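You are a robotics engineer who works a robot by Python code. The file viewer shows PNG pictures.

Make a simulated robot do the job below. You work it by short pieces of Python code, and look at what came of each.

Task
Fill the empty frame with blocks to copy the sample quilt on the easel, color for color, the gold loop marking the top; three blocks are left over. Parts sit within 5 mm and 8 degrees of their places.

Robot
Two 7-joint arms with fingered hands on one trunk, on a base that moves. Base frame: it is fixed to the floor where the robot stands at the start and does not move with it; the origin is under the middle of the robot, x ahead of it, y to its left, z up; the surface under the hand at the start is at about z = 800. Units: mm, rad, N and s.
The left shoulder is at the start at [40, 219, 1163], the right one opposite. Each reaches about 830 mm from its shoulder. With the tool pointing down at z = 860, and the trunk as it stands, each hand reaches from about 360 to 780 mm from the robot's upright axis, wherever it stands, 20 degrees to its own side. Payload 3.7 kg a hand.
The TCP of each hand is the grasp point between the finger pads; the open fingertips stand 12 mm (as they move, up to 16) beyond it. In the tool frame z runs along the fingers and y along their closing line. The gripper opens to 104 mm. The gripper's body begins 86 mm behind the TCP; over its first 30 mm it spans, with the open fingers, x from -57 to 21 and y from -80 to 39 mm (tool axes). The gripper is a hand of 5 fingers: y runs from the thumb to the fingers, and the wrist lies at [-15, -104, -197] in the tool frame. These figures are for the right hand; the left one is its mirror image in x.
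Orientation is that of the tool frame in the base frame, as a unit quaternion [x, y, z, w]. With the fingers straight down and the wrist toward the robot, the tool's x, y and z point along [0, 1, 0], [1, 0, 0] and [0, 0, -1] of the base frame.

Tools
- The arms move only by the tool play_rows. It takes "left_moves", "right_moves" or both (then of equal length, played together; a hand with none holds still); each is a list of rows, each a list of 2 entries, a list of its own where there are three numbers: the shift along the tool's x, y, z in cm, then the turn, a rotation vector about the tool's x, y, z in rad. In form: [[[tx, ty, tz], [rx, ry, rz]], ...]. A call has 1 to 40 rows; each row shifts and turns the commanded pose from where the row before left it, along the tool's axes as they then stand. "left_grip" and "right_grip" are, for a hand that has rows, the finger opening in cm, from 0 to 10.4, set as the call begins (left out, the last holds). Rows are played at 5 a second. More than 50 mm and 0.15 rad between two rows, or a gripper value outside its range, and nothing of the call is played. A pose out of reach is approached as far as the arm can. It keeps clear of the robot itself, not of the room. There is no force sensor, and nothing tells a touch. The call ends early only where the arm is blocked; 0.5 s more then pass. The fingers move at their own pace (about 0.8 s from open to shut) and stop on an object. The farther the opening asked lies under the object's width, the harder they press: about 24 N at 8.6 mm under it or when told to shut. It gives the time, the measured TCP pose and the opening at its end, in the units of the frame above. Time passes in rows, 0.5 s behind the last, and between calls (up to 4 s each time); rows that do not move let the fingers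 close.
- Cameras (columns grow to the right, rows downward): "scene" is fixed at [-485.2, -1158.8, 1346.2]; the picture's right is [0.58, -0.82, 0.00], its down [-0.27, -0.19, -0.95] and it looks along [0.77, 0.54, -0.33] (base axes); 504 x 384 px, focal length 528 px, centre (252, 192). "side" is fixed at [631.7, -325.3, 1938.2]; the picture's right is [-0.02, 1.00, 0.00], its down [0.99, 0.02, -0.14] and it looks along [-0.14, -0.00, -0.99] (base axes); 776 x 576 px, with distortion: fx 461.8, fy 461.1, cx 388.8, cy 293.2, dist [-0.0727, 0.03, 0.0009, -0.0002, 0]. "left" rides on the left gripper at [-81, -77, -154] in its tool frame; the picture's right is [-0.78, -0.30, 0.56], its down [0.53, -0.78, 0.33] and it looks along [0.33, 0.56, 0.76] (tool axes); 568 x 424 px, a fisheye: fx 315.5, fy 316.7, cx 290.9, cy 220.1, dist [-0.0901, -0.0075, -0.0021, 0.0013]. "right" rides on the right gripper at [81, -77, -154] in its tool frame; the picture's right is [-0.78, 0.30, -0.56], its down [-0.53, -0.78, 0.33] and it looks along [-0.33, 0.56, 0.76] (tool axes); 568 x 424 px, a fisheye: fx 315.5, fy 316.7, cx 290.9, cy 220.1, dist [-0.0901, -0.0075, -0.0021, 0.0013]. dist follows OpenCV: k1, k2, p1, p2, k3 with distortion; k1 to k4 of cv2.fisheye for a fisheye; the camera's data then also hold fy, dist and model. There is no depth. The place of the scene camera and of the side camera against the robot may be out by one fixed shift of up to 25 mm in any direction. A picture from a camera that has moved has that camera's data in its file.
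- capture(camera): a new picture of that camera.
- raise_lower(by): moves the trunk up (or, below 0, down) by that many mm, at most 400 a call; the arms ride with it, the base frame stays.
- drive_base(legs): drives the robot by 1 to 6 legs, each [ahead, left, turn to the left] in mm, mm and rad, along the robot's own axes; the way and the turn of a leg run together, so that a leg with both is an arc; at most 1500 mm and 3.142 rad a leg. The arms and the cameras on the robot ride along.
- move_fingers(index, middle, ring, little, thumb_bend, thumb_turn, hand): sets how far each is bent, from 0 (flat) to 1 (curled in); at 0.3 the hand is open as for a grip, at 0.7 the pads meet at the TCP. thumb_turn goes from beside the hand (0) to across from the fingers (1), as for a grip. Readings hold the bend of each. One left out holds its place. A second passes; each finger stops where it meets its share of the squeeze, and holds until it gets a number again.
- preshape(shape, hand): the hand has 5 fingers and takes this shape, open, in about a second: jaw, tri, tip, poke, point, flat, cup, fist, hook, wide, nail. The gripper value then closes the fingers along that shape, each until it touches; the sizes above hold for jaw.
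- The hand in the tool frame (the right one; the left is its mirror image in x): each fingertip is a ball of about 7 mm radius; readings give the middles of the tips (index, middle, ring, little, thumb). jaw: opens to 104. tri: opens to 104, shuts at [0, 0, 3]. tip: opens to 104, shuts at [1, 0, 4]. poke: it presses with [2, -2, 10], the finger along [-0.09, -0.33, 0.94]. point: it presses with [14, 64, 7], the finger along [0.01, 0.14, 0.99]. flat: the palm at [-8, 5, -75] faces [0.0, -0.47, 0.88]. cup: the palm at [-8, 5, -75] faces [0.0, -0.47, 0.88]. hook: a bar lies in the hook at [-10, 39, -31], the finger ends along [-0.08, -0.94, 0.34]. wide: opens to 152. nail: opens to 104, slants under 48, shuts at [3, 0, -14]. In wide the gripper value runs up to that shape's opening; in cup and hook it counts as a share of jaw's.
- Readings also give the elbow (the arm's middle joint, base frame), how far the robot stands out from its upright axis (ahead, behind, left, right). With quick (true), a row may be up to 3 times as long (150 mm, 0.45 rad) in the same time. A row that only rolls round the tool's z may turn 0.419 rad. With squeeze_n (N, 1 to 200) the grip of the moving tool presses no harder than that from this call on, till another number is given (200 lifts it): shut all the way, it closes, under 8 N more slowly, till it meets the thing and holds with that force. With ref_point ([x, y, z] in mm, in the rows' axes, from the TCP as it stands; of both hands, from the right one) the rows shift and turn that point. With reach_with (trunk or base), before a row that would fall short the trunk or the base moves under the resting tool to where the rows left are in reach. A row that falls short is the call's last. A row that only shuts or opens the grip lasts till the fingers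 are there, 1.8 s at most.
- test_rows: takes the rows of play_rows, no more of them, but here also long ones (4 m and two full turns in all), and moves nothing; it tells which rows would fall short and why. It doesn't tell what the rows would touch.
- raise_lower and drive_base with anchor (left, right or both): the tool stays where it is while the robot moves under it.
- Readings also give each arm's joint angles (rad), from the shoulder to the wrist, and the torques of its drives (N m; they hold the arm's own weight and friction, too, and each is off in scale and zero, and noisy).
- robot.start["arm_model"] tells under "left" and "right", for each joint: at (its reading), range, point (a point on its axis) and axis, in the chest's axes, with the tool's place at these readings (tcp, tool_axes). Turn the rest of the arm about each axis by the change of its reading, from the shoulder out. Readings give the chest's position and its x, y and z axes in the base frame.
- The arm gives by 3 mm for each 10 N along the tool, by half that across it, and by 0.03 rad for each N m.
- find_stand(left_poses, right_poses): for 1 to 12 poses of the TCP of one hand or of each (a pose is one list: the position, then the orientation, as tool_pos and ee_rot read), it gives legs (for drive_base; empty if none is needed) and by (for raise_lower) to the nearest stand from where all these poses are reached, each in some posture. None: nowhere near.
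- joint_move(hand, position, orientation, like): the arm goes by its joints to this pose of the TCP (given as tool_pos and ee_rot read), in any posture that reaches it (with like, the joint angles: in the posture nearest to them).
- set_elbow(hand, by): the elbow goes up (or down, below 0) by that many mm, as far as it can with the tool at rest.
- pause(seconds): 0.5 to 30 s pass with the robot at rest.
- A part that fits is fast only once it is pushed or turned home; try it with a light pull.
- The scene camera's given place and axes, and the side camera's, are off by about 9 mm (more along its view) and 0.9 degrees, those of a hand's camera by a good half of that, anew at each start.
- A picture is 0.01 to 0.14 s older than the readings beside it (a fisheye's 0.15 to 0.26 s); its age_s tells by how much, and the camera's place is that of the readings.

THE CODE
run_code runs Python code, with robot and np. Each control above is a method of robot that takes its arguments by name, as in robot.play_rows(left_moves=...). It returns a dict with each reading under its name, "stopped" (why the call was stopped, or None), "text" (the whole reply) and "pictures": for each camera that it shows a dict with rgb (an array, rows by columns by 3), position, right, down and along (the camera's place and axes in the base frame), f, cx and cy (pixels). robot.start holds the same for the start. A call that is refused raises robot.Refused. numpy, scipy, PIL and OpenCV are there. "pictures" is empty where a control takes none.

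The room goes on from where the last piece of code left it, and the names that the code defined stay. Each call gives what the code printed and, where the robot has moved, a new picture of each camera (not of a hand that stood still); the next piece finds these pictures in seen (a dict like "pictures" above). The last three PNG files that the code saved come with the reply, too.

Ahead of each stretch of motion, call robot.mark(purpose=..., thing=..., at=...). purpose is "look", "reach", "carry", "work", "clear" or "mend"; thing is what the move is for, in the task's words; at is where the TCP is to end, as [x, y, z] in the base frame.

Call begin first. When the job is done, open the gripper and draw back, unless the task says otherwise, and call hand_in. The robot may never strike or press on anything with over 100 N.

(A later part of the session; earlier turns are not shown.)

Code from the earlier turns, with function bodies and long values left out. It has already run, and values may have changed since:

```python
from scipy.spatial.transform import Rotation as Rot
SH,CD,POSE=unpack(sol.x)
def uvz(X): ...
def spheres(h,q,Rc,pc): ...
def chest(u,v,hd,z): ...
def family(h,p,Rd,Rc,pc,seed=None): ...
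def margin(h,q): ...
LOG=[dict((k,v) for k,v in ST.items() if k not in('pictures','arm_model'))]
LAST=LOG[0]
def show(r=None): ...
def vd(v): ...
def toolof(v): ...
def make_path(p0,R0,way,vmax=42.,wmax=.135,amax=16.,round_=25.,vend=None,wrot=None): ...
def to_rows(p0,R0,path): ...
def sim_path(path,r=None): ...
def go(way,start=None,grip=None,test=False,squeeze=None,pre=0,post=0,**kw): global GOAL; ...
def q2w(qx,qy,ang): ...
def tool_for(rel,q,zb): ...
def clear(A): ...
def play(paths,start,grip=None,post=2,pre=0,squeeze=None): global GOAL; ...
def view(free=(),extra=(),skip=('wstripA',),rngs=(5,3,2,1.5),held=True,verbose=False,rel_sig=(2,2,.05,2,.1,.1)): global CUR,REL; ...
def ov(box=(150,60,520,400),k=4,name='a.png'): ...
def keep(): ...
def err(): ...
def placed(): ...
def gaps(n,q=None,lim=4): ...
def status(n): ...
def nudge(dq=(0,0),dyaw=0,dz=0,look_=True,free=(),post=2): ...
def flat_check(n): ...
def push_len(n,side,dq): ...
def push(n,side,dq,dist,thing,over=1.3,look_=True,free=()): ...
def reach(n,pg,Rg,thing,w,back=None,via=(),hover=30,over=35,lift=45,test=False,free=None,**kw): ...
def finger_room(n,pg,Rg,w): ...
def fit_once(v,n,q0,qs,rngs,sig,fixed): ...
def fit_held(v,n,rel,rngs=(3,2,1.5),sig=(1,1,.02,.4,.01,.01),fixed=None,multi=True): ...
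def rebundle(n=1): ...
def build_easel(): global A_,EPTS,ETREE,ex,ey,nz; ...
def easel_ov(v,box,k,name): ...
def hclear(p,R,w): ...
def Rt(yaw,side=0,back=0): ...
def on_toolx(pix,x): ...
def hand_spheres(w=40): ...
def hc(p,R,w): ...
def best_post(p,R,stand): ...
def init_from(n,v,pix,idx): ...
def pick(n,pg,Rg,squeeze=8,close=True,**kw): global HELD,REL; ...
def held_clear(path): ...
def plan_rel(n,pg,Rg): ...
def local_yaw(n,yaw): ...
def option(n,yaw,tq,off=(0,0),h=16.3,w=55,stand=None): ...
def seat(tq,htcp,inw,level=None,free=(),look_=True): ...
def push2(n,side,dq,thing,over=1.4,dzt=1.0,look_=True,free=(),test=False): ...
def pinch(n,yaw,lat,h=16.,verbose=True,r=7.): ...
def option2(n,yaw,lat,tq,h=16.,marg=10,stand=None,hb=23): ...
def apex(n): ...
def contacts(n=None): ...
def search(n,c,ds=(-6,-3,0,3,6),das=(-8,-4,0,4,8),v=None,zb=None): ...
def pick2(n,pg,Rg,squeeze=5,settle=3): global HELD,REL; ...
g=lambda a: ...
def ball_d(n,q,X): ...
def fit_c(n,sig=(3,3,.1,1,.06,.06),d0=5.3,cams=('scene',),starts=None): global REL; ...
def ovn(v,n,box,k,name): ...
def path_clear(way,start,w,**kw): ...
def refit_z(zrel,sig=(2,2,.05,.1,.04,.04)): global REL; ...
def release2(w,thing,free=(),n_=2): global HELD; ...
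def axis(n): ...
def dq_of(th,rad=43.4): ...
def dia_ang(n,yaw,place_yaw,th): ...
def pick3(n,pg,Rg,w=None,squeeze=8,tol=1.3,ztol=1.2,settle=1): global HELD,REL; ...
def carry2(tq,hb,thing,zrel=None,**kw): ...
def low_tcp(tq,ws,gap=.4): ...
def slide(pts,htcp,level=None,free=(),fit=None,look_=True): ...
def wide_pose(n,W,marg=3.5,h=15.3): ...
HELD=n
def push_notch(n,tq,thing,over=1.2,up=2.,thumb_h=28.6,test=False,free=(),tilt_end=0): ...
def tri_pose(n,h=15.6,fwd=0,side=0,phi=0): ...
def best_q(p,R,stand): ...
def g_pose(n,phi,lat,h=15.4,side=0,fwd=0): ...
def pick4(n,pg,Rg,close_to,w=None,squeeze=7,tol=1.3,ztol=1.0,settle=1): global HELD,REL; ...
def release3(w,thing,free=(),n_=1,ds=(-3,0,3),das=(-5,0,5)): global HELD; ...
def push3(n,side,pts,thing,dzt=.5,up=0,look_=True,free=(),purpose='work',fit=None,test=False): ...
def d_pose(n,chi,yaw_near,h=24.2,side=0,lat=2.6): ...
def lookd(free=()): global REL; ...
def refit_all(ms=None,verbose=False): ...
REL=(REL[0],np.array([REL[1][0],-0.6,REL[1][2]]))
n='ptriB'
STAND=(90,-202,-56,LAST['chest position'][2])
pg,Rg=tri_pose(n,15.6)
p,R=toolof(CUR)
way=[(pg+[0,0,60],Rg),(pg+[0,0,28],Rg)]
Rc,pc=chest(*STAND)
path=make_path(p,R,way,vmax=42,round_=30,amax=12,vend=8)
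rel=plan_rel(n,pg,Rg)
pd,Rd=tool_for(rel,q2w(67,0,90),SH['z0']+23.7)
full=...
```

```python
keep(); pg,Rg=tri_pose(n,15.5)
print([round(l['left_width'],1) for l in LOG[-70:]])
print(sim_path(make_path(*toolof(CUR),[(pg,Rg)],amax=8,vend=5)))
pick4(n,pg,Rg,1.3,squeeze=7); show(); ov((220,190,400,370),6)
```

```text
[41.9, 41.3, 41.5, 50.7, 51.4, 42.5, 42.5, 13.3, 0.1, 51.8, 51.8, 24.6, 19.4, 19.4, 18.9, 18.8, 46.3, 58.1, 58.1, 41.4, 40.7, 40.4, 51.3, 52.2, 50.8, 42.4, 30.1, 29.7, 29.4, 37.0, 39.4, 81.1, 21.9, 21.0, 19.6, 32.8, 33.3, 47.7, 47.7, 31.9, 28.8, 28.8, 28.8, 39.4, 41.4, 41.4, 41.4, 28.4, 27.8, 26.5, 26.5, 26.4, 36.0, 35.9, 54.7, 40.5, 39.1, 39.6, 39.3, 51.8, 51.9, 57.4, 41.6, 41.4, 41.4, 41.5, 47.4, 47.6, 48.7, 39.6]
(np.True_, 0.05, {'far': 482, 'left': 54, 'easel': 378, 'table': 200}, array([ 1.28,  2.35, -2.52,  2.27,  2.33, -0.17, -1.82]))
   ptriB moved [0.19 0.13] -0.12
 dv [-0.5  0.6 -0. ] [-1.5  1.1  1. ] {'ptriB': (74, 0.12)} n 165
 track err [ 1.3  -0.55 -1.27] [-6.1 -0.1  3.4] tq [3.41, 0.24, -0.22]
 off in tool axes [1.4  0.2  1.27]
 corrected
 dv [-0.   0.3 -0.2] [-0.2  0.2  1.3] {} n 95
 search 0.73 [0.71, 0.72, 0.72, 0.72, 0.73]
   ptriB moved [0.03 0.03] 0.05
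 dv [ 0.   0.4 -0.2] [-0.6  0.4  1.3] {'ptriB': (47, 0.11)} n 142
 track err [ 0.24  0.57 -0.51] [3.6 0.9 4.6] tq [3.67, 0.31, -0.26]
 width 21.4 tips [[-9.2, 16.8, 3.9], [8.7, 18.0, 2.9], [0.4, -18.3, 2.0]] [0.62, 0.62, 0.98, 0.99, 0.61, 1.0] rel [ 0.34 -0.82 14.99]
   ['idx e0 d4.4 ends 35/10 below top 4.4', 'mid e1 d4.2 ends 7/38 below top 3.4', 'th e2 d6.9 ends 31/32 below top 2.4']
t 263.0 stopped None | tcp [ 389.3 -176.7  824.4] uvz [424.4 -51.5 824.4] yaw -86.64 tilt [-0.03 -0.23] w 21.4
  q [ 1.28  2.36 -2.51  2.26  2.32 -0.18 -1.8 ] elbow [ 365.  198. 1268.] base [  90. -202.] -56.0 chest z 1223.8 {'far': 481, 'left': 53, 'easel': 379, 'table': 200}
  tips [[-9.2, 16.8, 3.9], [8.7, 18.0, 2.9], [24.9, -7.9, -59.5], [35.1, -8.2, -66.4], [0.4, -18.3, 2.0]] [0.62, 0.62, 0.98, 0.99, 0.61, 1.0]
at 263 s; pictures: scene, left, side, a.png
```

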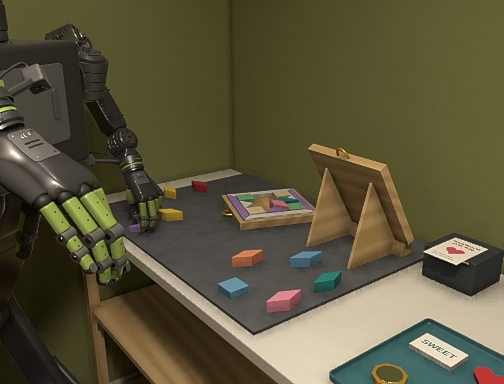

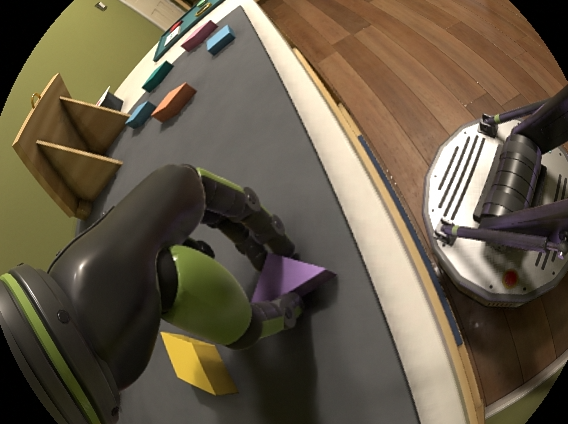

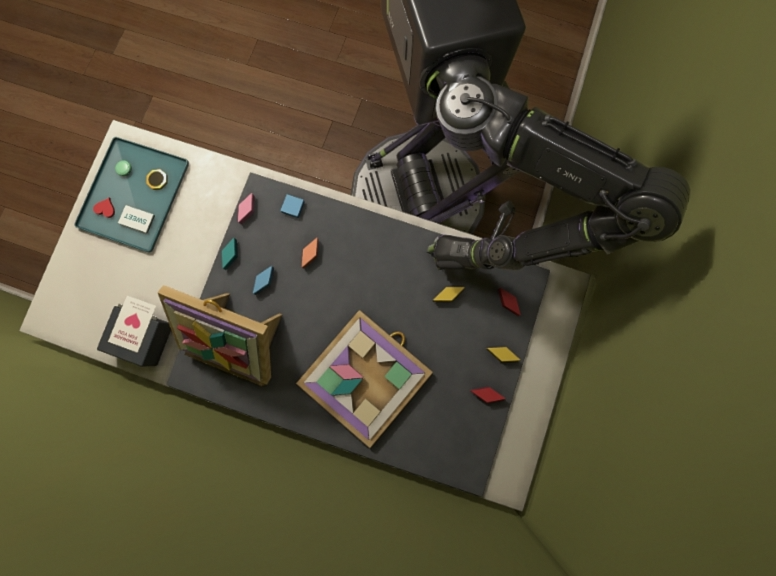

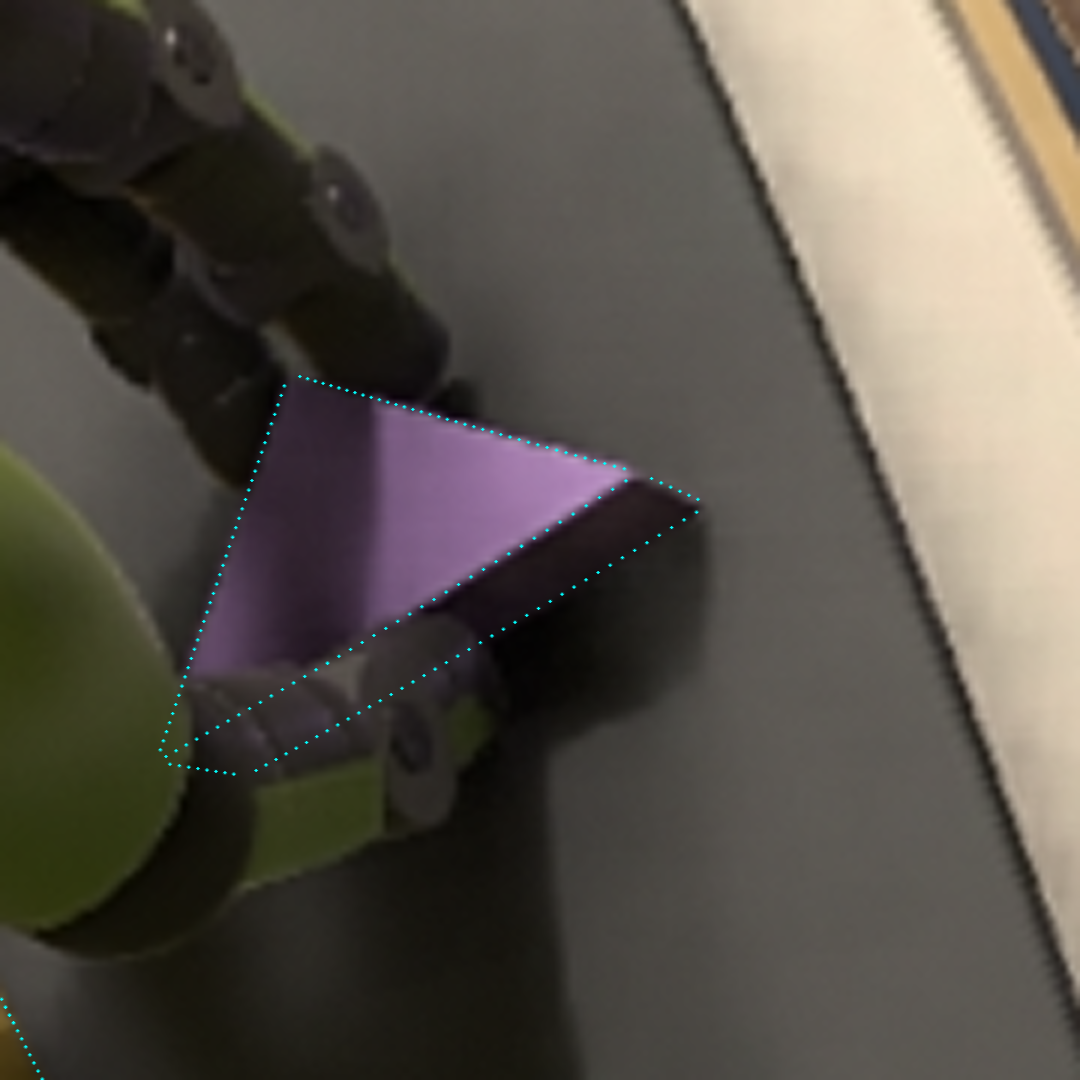

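```python
keep(); REL=(REL[0],np.array([REL[1][0],-2.0,REL[1][2]]))
carry2(q2w(65,0,90),36,'purple triangle',test=True)
carry2(q2w(65,0,90),36,'purple triangle'); ov((220,190,420,380),6)
```

```text
to [794. -90. 861.] -113.0 clear (204, 69, 13)
16 rows every row is in reach (np.True_, 0.03, {'far': 68, 'left': 54, 'easel': 202, 'table': 207}, array([ 1.2 ,  1.39, -1.99,  0.65,  2.83, -1.34, -2.11]))
 to [794. -90. 861.] -113.0 clear (204, 69, 13)
t 267.6 stopped None | tcp [ 728.3 -326.1  861.5] uvz [792.7 -92.  861.5] yaw -113.1 tilt [ 0.02 -0.62] w 20.6
  q [ 1.19  1.41 -1.94  0.7   2.78 -1.33 -2.09] elbow [ 581.   15. 1191.] base [  90. -202.] -56.0 chest z 1222.9 {'far': 68, 'left': 235, 'easel': 204, 'table': 210}
  tips [[-9.2, 16.8, 3.9], [8.7, 18.0, 2.9], [25.2, -4.0, -66.1], [37.2, -5.2, -70.5], [0.4, -18.3, 2.0]] [0.62, 0.62, 1.0, 1.0, 0.62, 1.0]
 dv [0.7 1.  0.7] [-0.2 -0.5  0.2] {'greenA': (1, 0.7), 'wstripA': (54, 0.29), 'pstripB': (49, 0.53), 'creamB': (16, 0.29), 'wtriA': (13, 0.24), 'pinkB': (47, 0.25)} n 703
 held moved xyz [ 0.42  0.33 -0.05] yaw,tilt deg [-0.58  1.18 -1.9 ] score [0.73, 0.73, 0.73, 0.73, 0.73, 0.73, 0.73] n 54 med 0.11 [] sd z,yaw 0.25 0.53
 track err [-1.29 -2.51 -0.07] [ 3.  -6.8 -2.3] tq [-1.24, 0.7, -0.31]
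  ptriB quilt [62.85 -0.76 89.29] bottom 35.9 tilt [-2.5   0.89] {'greenB': 2.69, 'creamB': 1.77}
   ['idx e0 d5.8 ends 36/8 below top 4.5', 'mid e1 d5.4 ends 6/39 below top 3.5', 'th e2 d5.1 ends 31/32 below top 2.3']
at 268 s; pictures: scene, left, side, a.png
```

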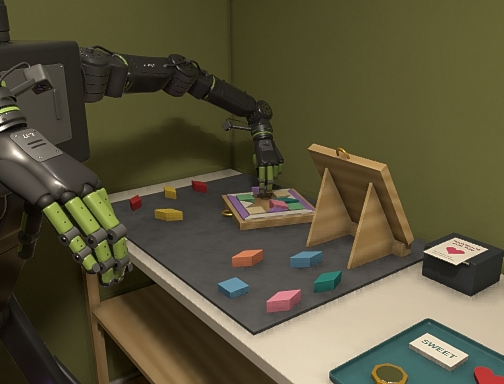

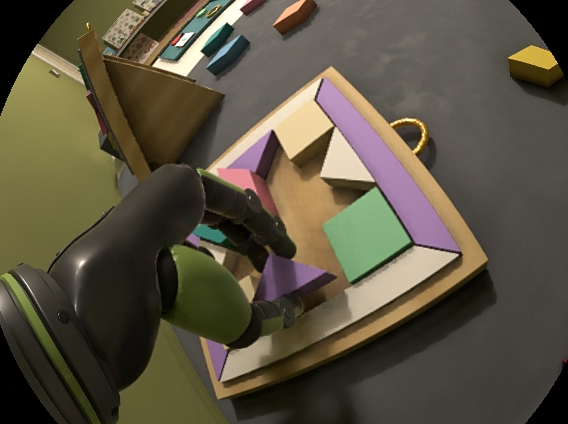

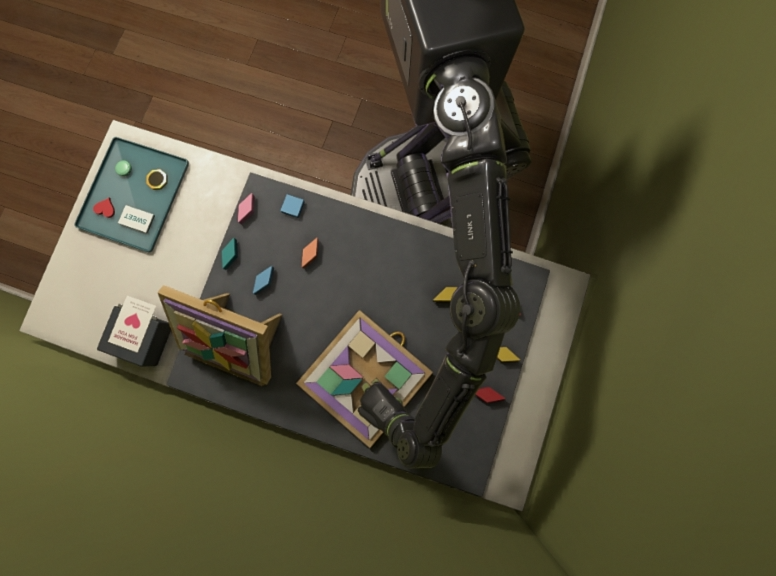

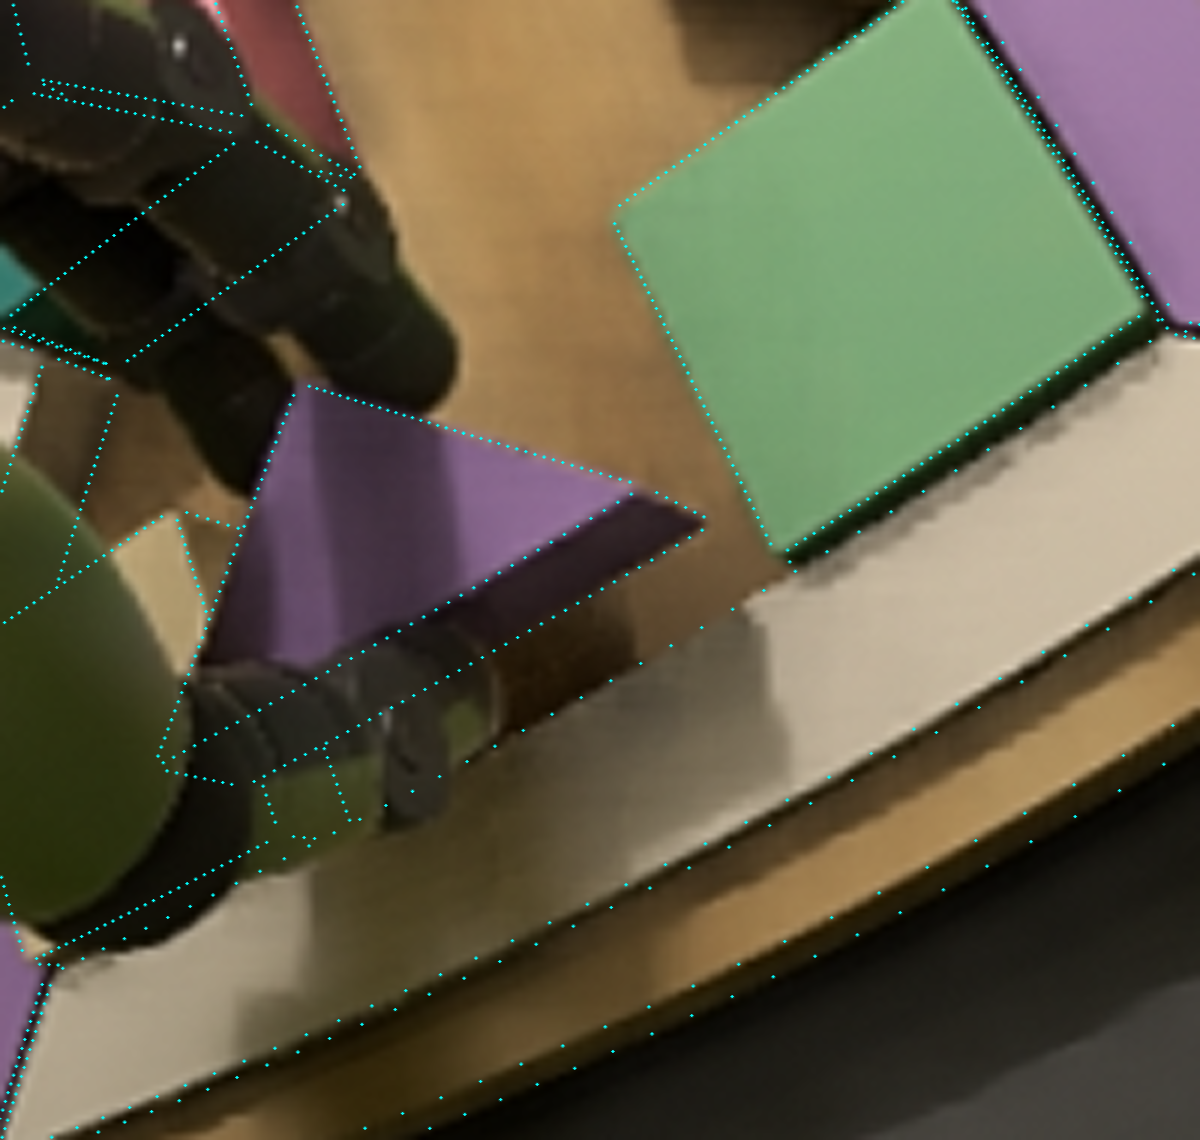

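```python
keep(); print(REL, Rot.from_matrix(REL[0]).as_euler('xyz',degrees=True))
low_tcp((68.1,-.2,90),(21,32))
p,R=toolof(CUR); way=[]
for q,h in [((64.5,-.5,90),47),((65.5,-.4,90),40.2),((68.1,-.2,90),39.5)]:
    pd,Rd=tool_for(REL,q2w(*q),SH['z0']); pd[2]=SH['z0']+h; way.append((pd,Rd)); print(gaps(n,q2w(*q)),finger_room(n,pd,Rd,21),np.degrees(Rot.from_matrix(R.T@Rd).as_rotvec()).round(1))
path=make_path(p,R,way,amax=3,vmax=6,wmax=.05,round_=1.5,vend=1); print(len(path))
play(path,(p,R),post=2)
view(rngs=(4,3,2,1.5),rel_sig=(1.2,1.2,.03,.2,.02,.02)); err(); status(HELD); print('  tcp height',round(toolof(CUR)[0][2]-SH['z0'],1)); ov((230,220,390,370),7)
```

```text
(array([[-1.   ,  0.013, -0.013],
       [ 0.013,  0.999,  0.034],
       [ 0.014,  0.034, -0.999]]), array([ 0.448, -2.518, 15.051])) [178.067  -0.796 179.264]
  lowest tcp 39.5 drop 9.2 {'thN/wstripA32': 0.3}
{'greenB': 2.31, 'creamB': 2.15} {} [-2.5 -0.8 -0.7]
{'greenB': 2.22, 'wstripA': 3.46, 'creamB': 2.25} {'thumb/wstripA': 2.4, 'thN/wstripA': 1.3} [-2.5 -0.8 -0.7]
{'greenB': 2.04, 'wstripA': 0.86, 'creamB': 2.53} {'thumb/wstripA': 1.7, 'thN/wstripA': 0.6} [-2.5 -0.8 -0.7]
7
 dv [ 0.2 -0.1  0.1] [ 1.3 -0.7 -1. ] {'greenA': (3, 0.34), 'wstripA': (58, 0.22), 'pstripB': (53, 0.53), 'creamB': (24, 0.21), 'pinkB': (49, 0.24)} n 668
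 held moved xyz [-0.23  0.06 -0.01] yaw,tilt deg [-0.33  0.42 -0.  ] score [0.86, 0.87, 0.87, 0.86, 0.86, 0.87, 0.86] n 38 med 0.15 [] sd z,yaw 0.2 0.51
 track err [0.29 1.33 0.76] [ 0.2 -0.1 -2. ] tq [-1.62, 0.67, -0.42]
  ptriB quilt [69.21  0.63 89.56] bottom 25.12 tilt [-0.34 -0.27] {'greenB': 1.97, 'wstripA': -0.44, 'creamB': 3.54}
  tcp height 40.3
at 270 s; pictures: scene, left, side, a.png
```

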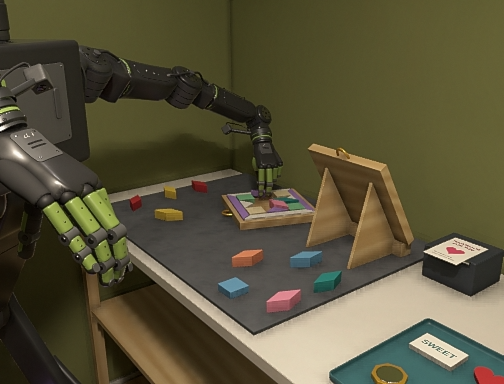

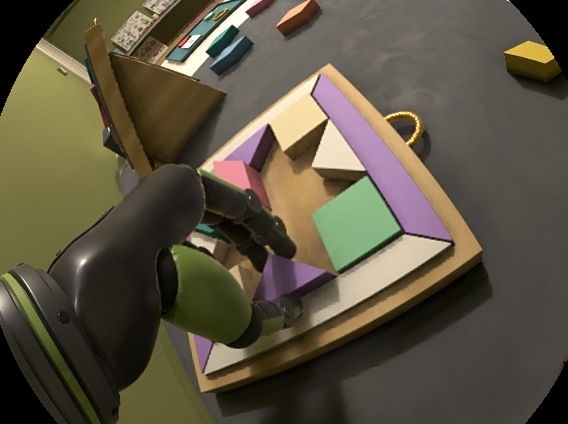

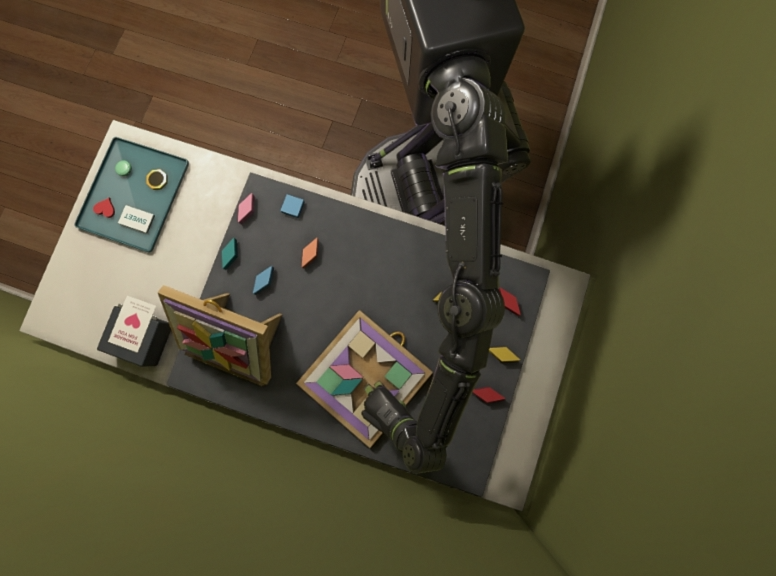

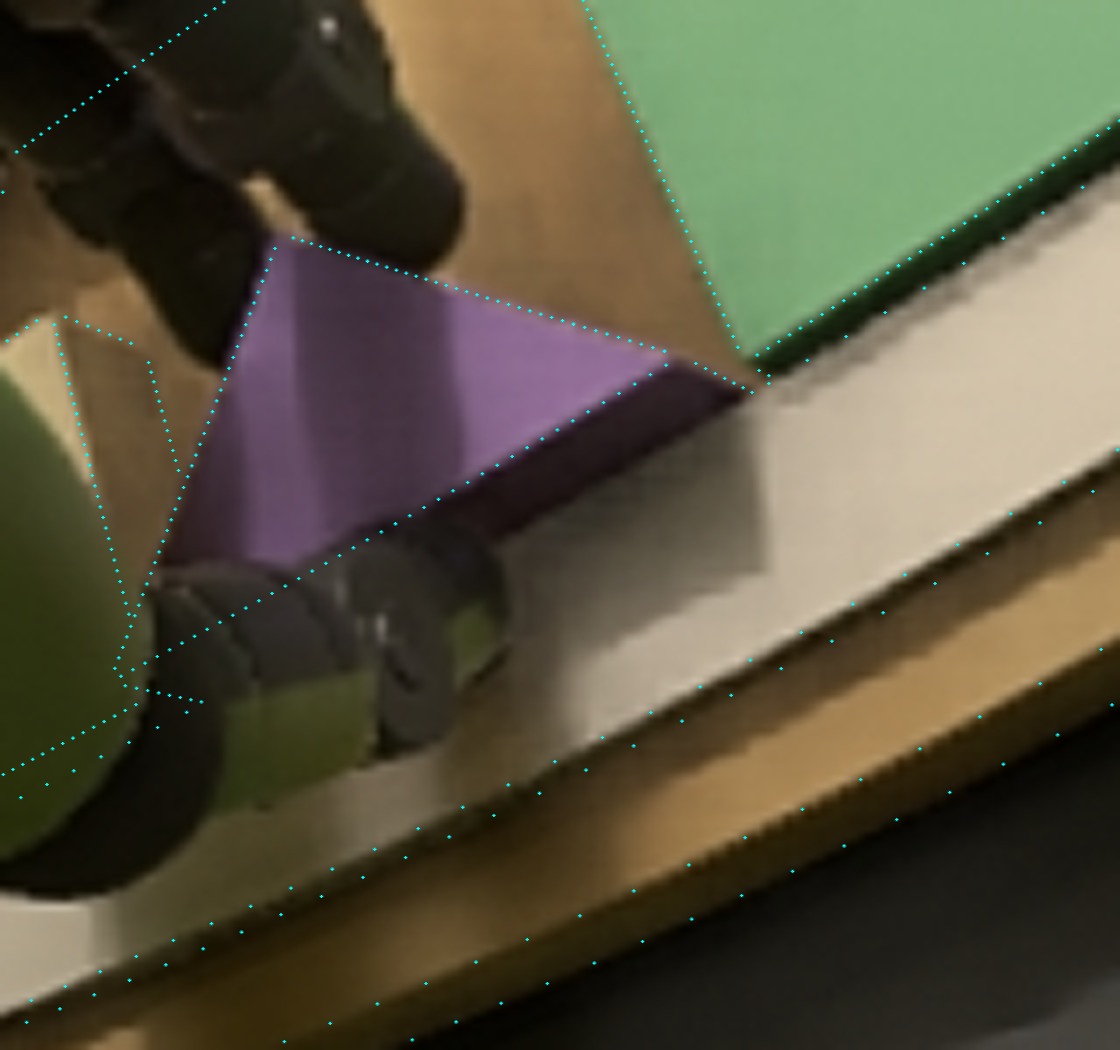

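```python
keep(); nudge((-1.1,-.5),dz=-.9,look_=False); view(rngs=(4,3,2,1.5),rel_sig=(1.2,1.2,.03,.2,.02,.02),free=['wstripA']); err(); status(HELD); status('wstripA'); print('  tcp height',round(toolof(CUR)[0][2]-SH['z0'],1),finger_room(n,*toolof(CUR),32)); ov((230,220,390,370),7)
```

```text
wstripA moved [0.11 0.26] 0.05
 dv [ 0.8 -0.6 -0.1] [1.4 0.3 0.7] {'greenA': (3, 0.29), 'wstripA': (77, 0.11), 'pstripB': (60, 0.5), 'creamB': (25, 0.21), 'pinkB': (49, 0.23)} n 680
 held moved xyz [0.2  0.1  0.01] yaw,tilt deg [-0.03  0.29 -0.54] score [0.69, 0.83, 0.69, 0.69, 0.69, 0.69, 0.69] n 42 med 0.13 [] sd z,yaw 0.2 0.49
 track err [-0.12 -0.48  0.59] [-0.2  1.  -0.2] tq [-1.99, 0.69, -0.44]
  ptriB quilt [67.86 -0.16 89.52] bottom 24.82 tilt [-0.86 -0.08] {'greenB': 2.1, 'wstripA': 1.13, 'creamB': 2.4}
  wstripA quilt [90.41  0.05 90.  ] bottom 15.17 tilt None {'pstripA': 1.71, 'greenB': 1.29, 'pstripB': 1.53, 'creamB': 1.77, 'wR': 0.14, 'wT': 1.5, 'wB': 1.59}
  tcp height 40.0 {'thumb/wstripA': 2.0, 'thN/wstripA': 0.8}
at 271 s; pictures: scene, side, a.png
```

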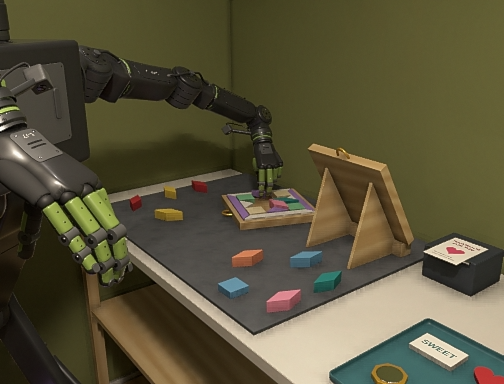

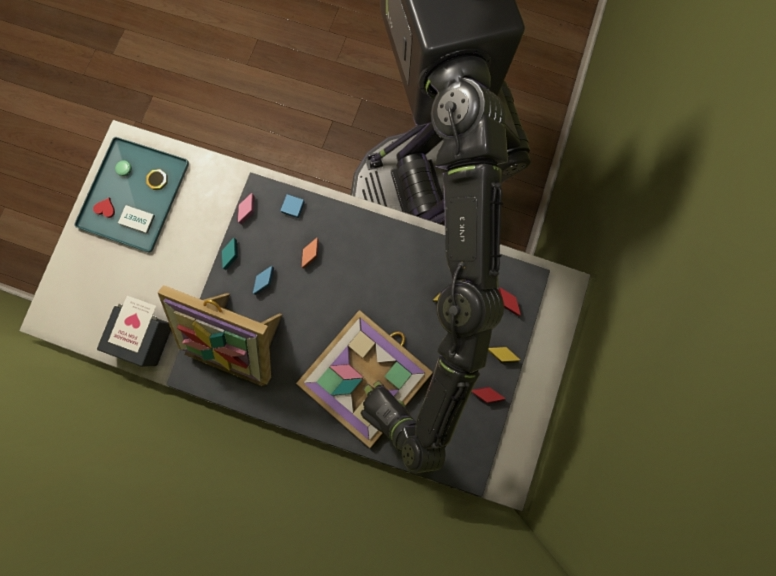

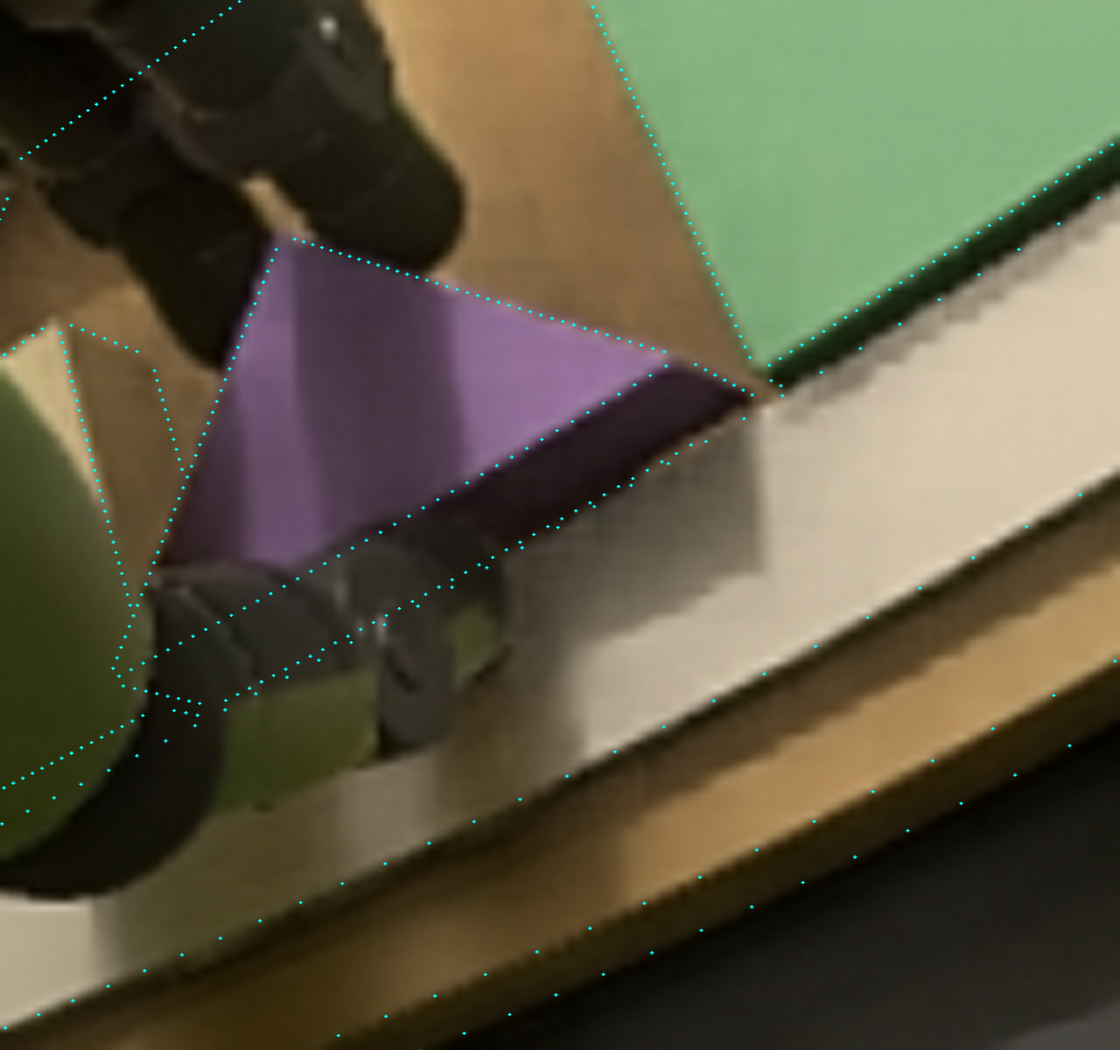

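```python
keep(); release3(3.4,'purple triangle',n_=2); ov((230,220,390,370),7)
```

```text
dv [ 1.  -0.5 -0.2] [1.9 0.4 0.6] {'greenA': (3, 0.27), 'pstripB': (60, 0.48), 'pinkB': (50, 0.24)} n 677
 search 0.91 [0.9, 0.9, 0.9, 0.91, 0.91]
   ptriB moved [-0.   -0.02] -0.01
 dv [ 1.  -0.5 -0.2] [2.  0.4 0.5] {'greenA': (3, 0.27), 'ptriB': (64, 0.14), 'pstripB': (60, 0.49), 'pinkB': (49, 0.25)} n 736
  ptriB quilt [65.43  0.27 88.57] bottom 15.17 tilt None {'greenB': 1.82, 'wstripA': 3.04, 'creamB': 2.67}
at 272 s; pictures: scene, left, side, a.png
```

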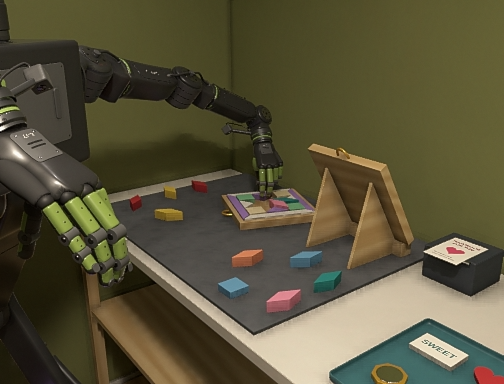

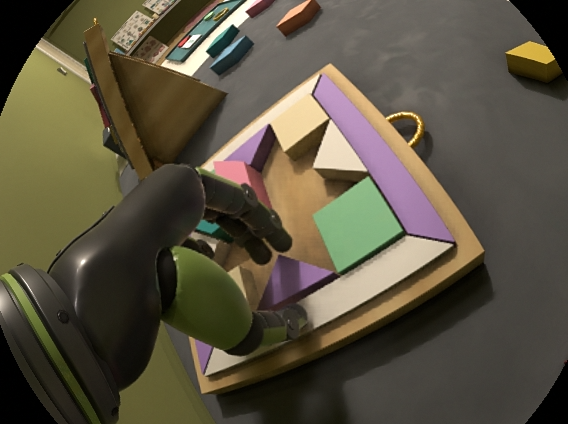

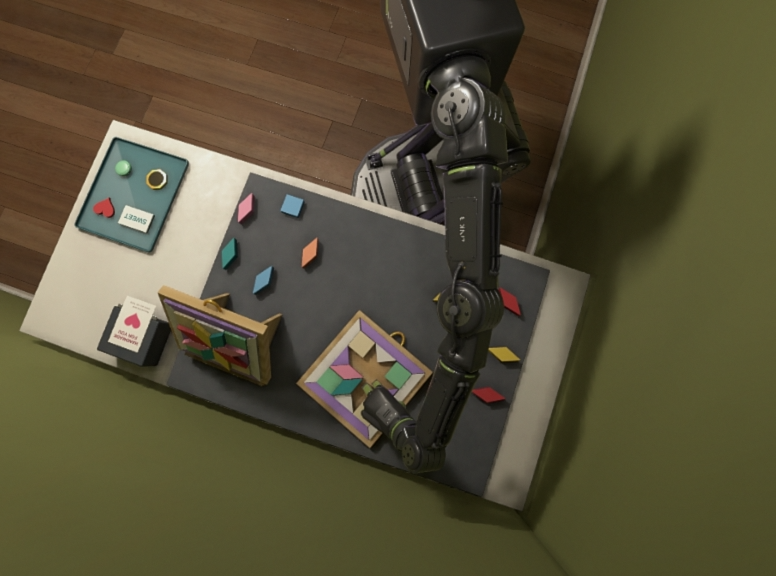

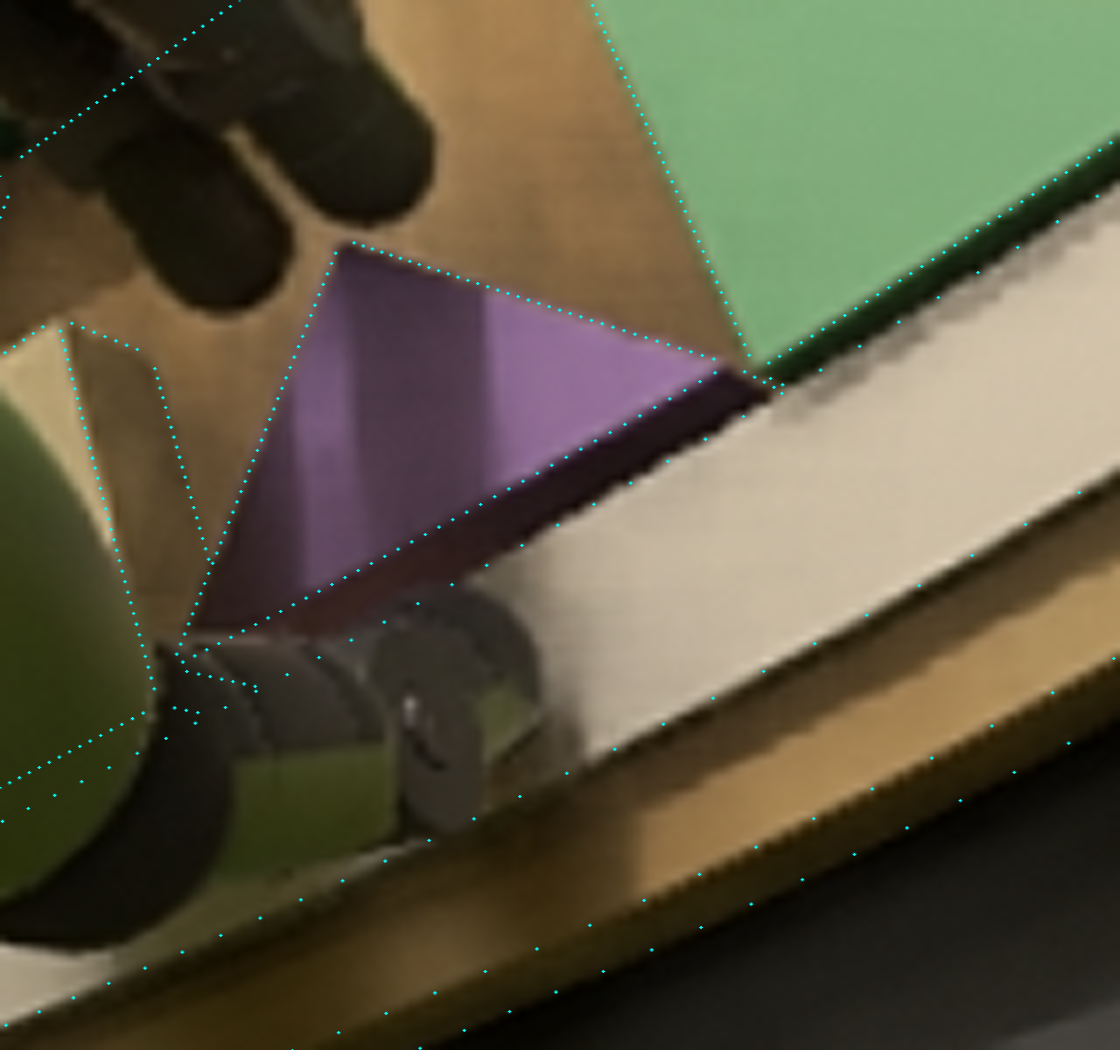

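```python
keep(); print(flat_check(n)); p,R=toolof(CUR); w=LAST['left_width']; print(w,(R@np.array([0,w/2+7.3,3.8])+p)[2]-SH['z0'],LAST['left_fingertips'])
push_notch(n,(69.3,0,90),'purple triangle',up=-6.2,test=True)
```

```text
held moved xyz [ 0.04 -0.69 -0.98] yaw,tilt deg [-0.07  0.05 -0.13] score [0.91, 0.91, 0.91, 0.91, 0.91, 0.91, 0.91] n 67 med 0.1 [] sd z,yaw 1.3 0.31
  ptriB quilt [64.92 -0.19 88.51] bottom 14.19 tilt [-0.12  0.07] {'greenB': 2.3, 'wstripA': 3.51, 'creamB': 2.2}
(np.float64(-0.9794250995545273), np.float64(0.13629874376320594))
34.4 37.16741632731248 [[-8.5, 24.6, 4.0], [9.4, 24.4, 3.6], [25.1, -6.3, -57.0], [37.1, -8.5, -61.8], [0.1, -25.0, 3.2]]
  tilt 7.7 thumb low 28.6 travel 7.6 {'thumb/wstripA': 2.5, 'thN/wstripA': 1.9} {'thumb/wstripA': 2.5, 'thN/wstripA': 1.9} easel 210(12) far 70(0) mat 37(15)
at 272 s; pictures: none, as the robot has not moved
```

```python
push_notch(n,(69.3,0,90),'purple triangle',up=-7,over=1.0,free=('wstripA',)); status('wstripA'); ov((230,220,390,370),7)
```

```text
tilt 8.6 thumb low 28.6 travel 7.4 {'thumb/wstripA': 2.4, 'thN/wstripA': 1.9} {'thumb/wstripA': 2.4, 'thN/wstripA': 1.9} easel 209(12) far 72(0) mat 36(15)
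 dv [-0.9 -1.  -0.7] [ 0.8  0.5 -0.7] {'pstripA': (15, 0.46), 'greenA': (4, 0.25), 'pstripB': (63, 0.5), 'pinkB': (55, 0.23)} n 706
 search 0.89 [0.87, 0.87, 0.88, 0.88, 0.89]
   ptriB moved [ 0.02 -0.04] -0.02
   wstripA moved [-0.14  0.09] -0.05
 dv [-1.  -1.  -0.7] [ 0.9  0.3 -1. ] {'greenA': (4, 0.24), 'wstripA': (51, 0.11), 'ptriB': (56, 0.11), 'pstripB': (57, 0.56), 'pinkB': (55, 0.27)} n 798
 track err [-0.84 -0.49 -0.26] [-3.1  5.9  0.9] tq [-1.14, 0.65, -0.33]
  ptriB quilt [69.01 -0.3  89.99] bottom 15.17 tilt None {'greenB': 2.39, 'wstripA': 0.21, 'creamB': 2.81}
  wstripA quilt [90.39  0.21 89.96] bottom 15.17 tilt None {'pstripA': 1.75, 'greenB': 1.3, 'ptriB': 0.21, 'pstripB': 1.44, 'creamB': 1.69, 'wR': 0.09, 'wT': 1.34, 'wB': 1.75}
at 274 s; pictures: scene, left, side, a.png
```

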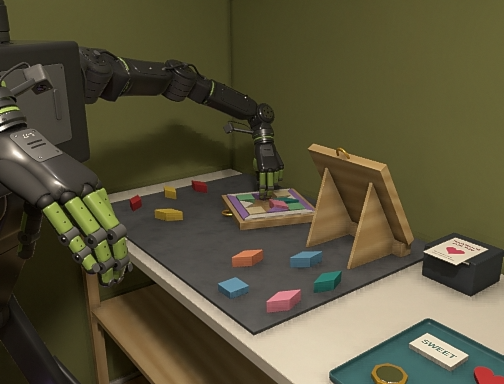

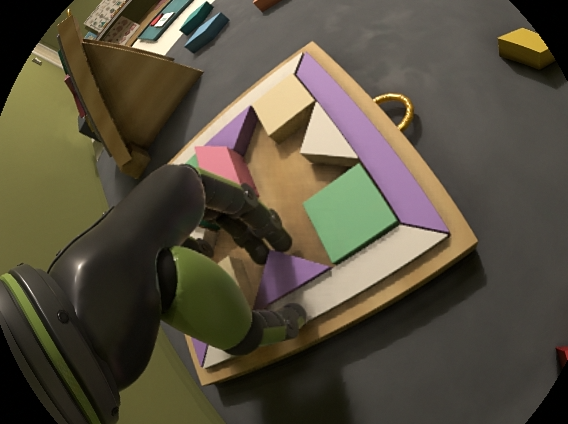

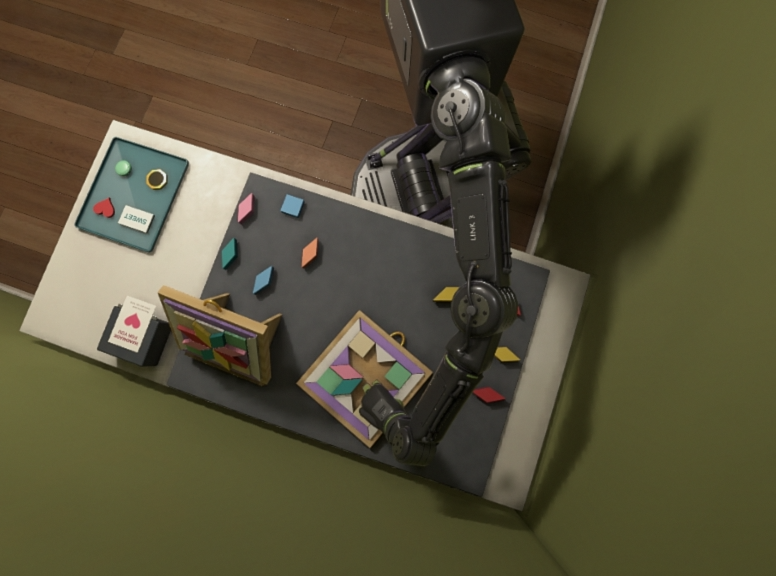

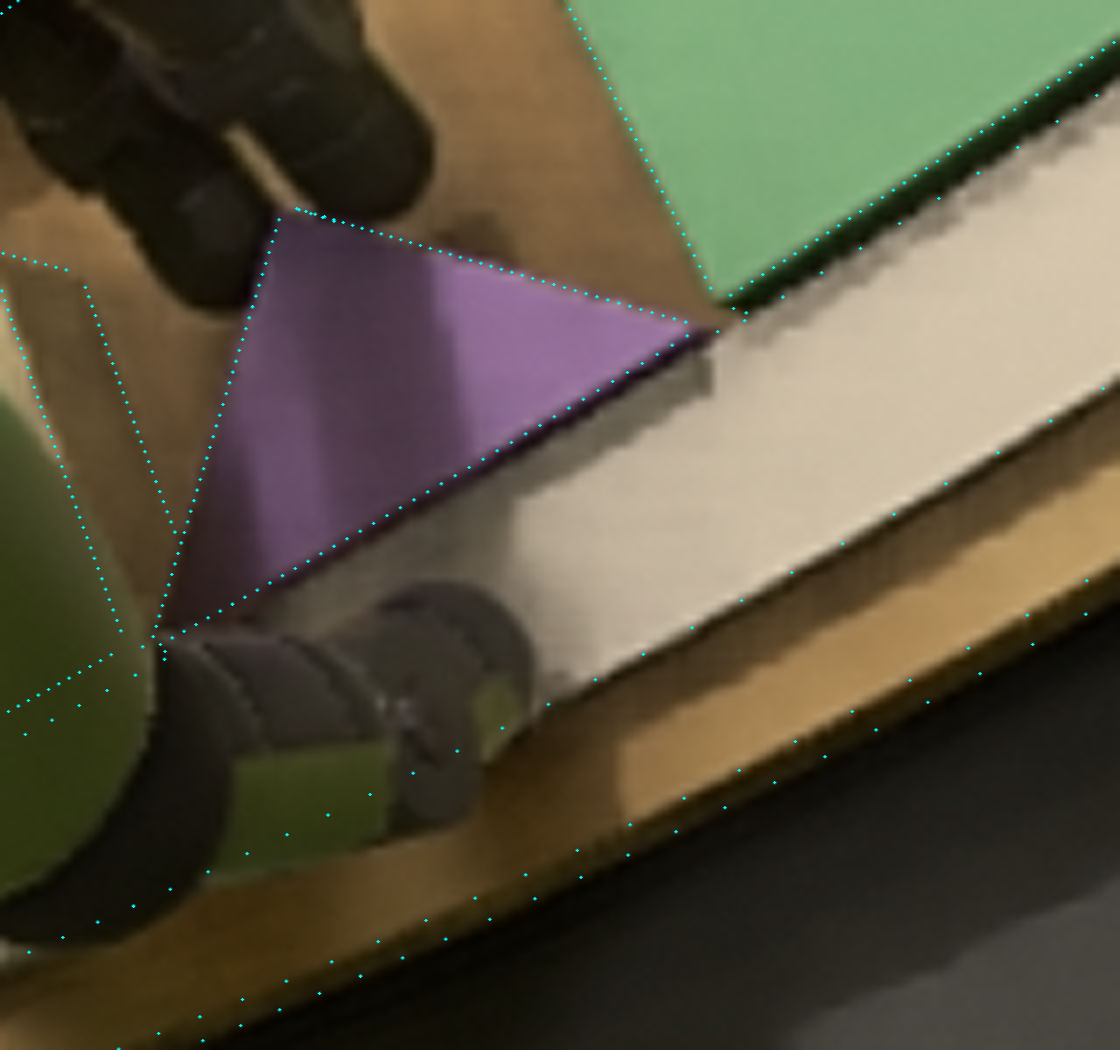

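```python
keep()
old={m:POSE[m].copy() for m in placed()}
refit_all()
for m in placed(): status(m)
for th in (157.5,112.5,67.5,22.5,-22.5,-67.5):
    print(th,gaps('redB',q2w(*dq_of(th,43.2),th),lim=6))
```

```text
  pstripA quilt [  0.45 -90.44   0.  ] bottom 15.17 tilt None {'greenA': 0.3, 'wstripA': 1.75, 'wstripB': 1.53, 'creamB': 0.43, 'wtriA': 0.22, 'tealB': 1.22, 'wR': 1.09, 'wL': 1.99, 'wB': 0.12}
  greenA quilt [-57.01 -56.77 -89.42] bottom 15.17 tilt None {'pstripA': 0.3, 'wstripB': -0.02, 'tealB': 0.62, 'pinkB': 2.36}
  greenB quilt [  55.77   55.82 -179.52] bottom 15.17 tilt None {'wstripA': 1.3, 'ptriB': 2.39, 'pstripB': 1.7, 'wtriB': 2.98}
  creamA quilt [ -56.07   55.68 -179.33] bottom 15.17 tilt None {'ptriA': 0.6, 'pstripB': 1.24, 'wstripB': 0.69, 'wtriB': 1.17}
  ptriA quilt [-68.66   1.4  -89.79] bottom 15.17 tilt None {'creamA': 0.6, 'wstripB': 0.32, 'pinkB': 0.98}
  wstripA quilt [90.39  0.21 89.96] bottom 15.17 tilt None {'pstripA': 1.75, 'greenB': 1.3, 'ptriB': 0.21, 'pstripB': 1.44, 'creamB': 1.69, 'wR': 0.09, 'wT': 1.34, 'wB': 1.75}
  ptriB quilt [69.01 -0.3  89.99] bottom 15.17 tilt None {'greenB': 2.39, 'wstripA': 0.21, 'creamB': 2.81}
  pstripB quilt [   0.98   90.5  -179.73] bottom 15.17 tilt None {'greenB': 1.7, 'creamA': 1.24, 'wstripA': 1.44, 'wstripB': 2.95, 'wtriB': 0.43, 'wR': 0.62, 'wL': 2.47, 'wT': -0.41}
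  wstripB quilt [-90.31  -1.12 -90.1 ] bottom 15.17 tilt None {'pstripA': 1.53, 'greenA': -0.02, 'creamA': 0.69, 'ptriA': 0.32, 'pstripB': 2.95, 'pinkB': 0.88, 'wL': 0.07, 'wT': 2.65, 'wB': 0.44}
  creamB quilt [ 55.47 -56.84   0.05] bottom 15.17 tilt None {'pstripA': 0.43, 'wstripA': 1.69, 'ptriB': 2.81, 'wtriA': -0.22}
  wtriA quilt [  1.35 -68.46   1.09] bottom 15.17 tilt None {'pstripA': 0.22, 'creamB': -0.22, 'tealB': 1.93}
  tealB quilt [ -17.38  -40.51 -113.1 ] bottom 15.17 tilt None {'pstripA': 1.22, 'greenA': 0.62, 'wtriA': 1.93, 'pinkB': 2.14}
  pinkB quilt [ -40.53  -15.76 -157.78] bottom 15.17 tilt None {'greenA': 2.36, 'ptriA': 0.98, 'wstripB': 0.88, 'tealB': 2.14}
  wtriB quilt [  -1.11   68.82 -179.57] bottom 15.17 tilt None {'greenB': 2.98, 'creamA': 1.17, 'pstripB': 0.43}
157.5 {'creamA': 0.49, 'ptriA': 0.22, 'wstripB': 1.46, 'tealB': 3.13, 'pinkB': 0.56}
112.5 {'creamA': 0.89, 'pstripB': 1.55, 'tealB': 4.08, 'pinkB': 2.3, 'wtriB': 0.37}
67.5 {'greenB': 0.66, 'pstripB': 1.86, 'tealB': 4.44, 'pinkB': 3.35, 'wtriB': 2.05}
22.5 {'greenB': 0.7, 'wstripA': 1.63, 'ptriB': 1.72, 'tealB': 4.15, 'pinkB': 3.9}
-22.5 {'wstripA': 1.58, 'ptriB': 1.29, 'creamB': 1.89, 'tealB': 3.26, 'pinkB': 3.87}
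-67.5 {'pstripA': 1.65, 'creamB': 0.53, 'wtriA': -0.39, 'tealB': 1.8, 'pinkB': 3.25}
at 274 s; pictures: none, as the robot has not moved
```

```python
n='redB'; pg,Rg=d_pose(n,67.5,-16,h=24.2); print(finger_room(n,pg,Rg,44),hclear(pg,Rg,44))
reach(n,pg,Rg,'red diamond',4.4,back=(-2,0),test=True,hover=28,over=30,lift=40)
p,R=toolof(CUR); print(path_clear([(p+[0,0,40],R),(pg+[0,0,58],Rg),(pg+[0,0,28],Rg)],(p,R),44,round_=30))
```

```text
redB yaw -16.5 lat -2.6 w 31.7 [('idx', 'y22.9 e2 ends 27/18 ang 0'), ('mid', 'y22.9 e2 ends 44/0 ang 0'), ('th', 'y-22.9 e0 ends 41/4 ang -0')]
{} easel 424(18) far 197(12) mat 27(15)
 to [715. 137. 834.] -16.5
18 rows every row is in reach (np.True_, 0.03, {'far': 72, 'left': 72, 'easel': 204, 'table': 207}, array([ 1.21,  2.21, -2.15,  1.54,  2.83, -0.15, -1.06]))
(205, 71, 17)
at 274 s; pictures: scene, side
```

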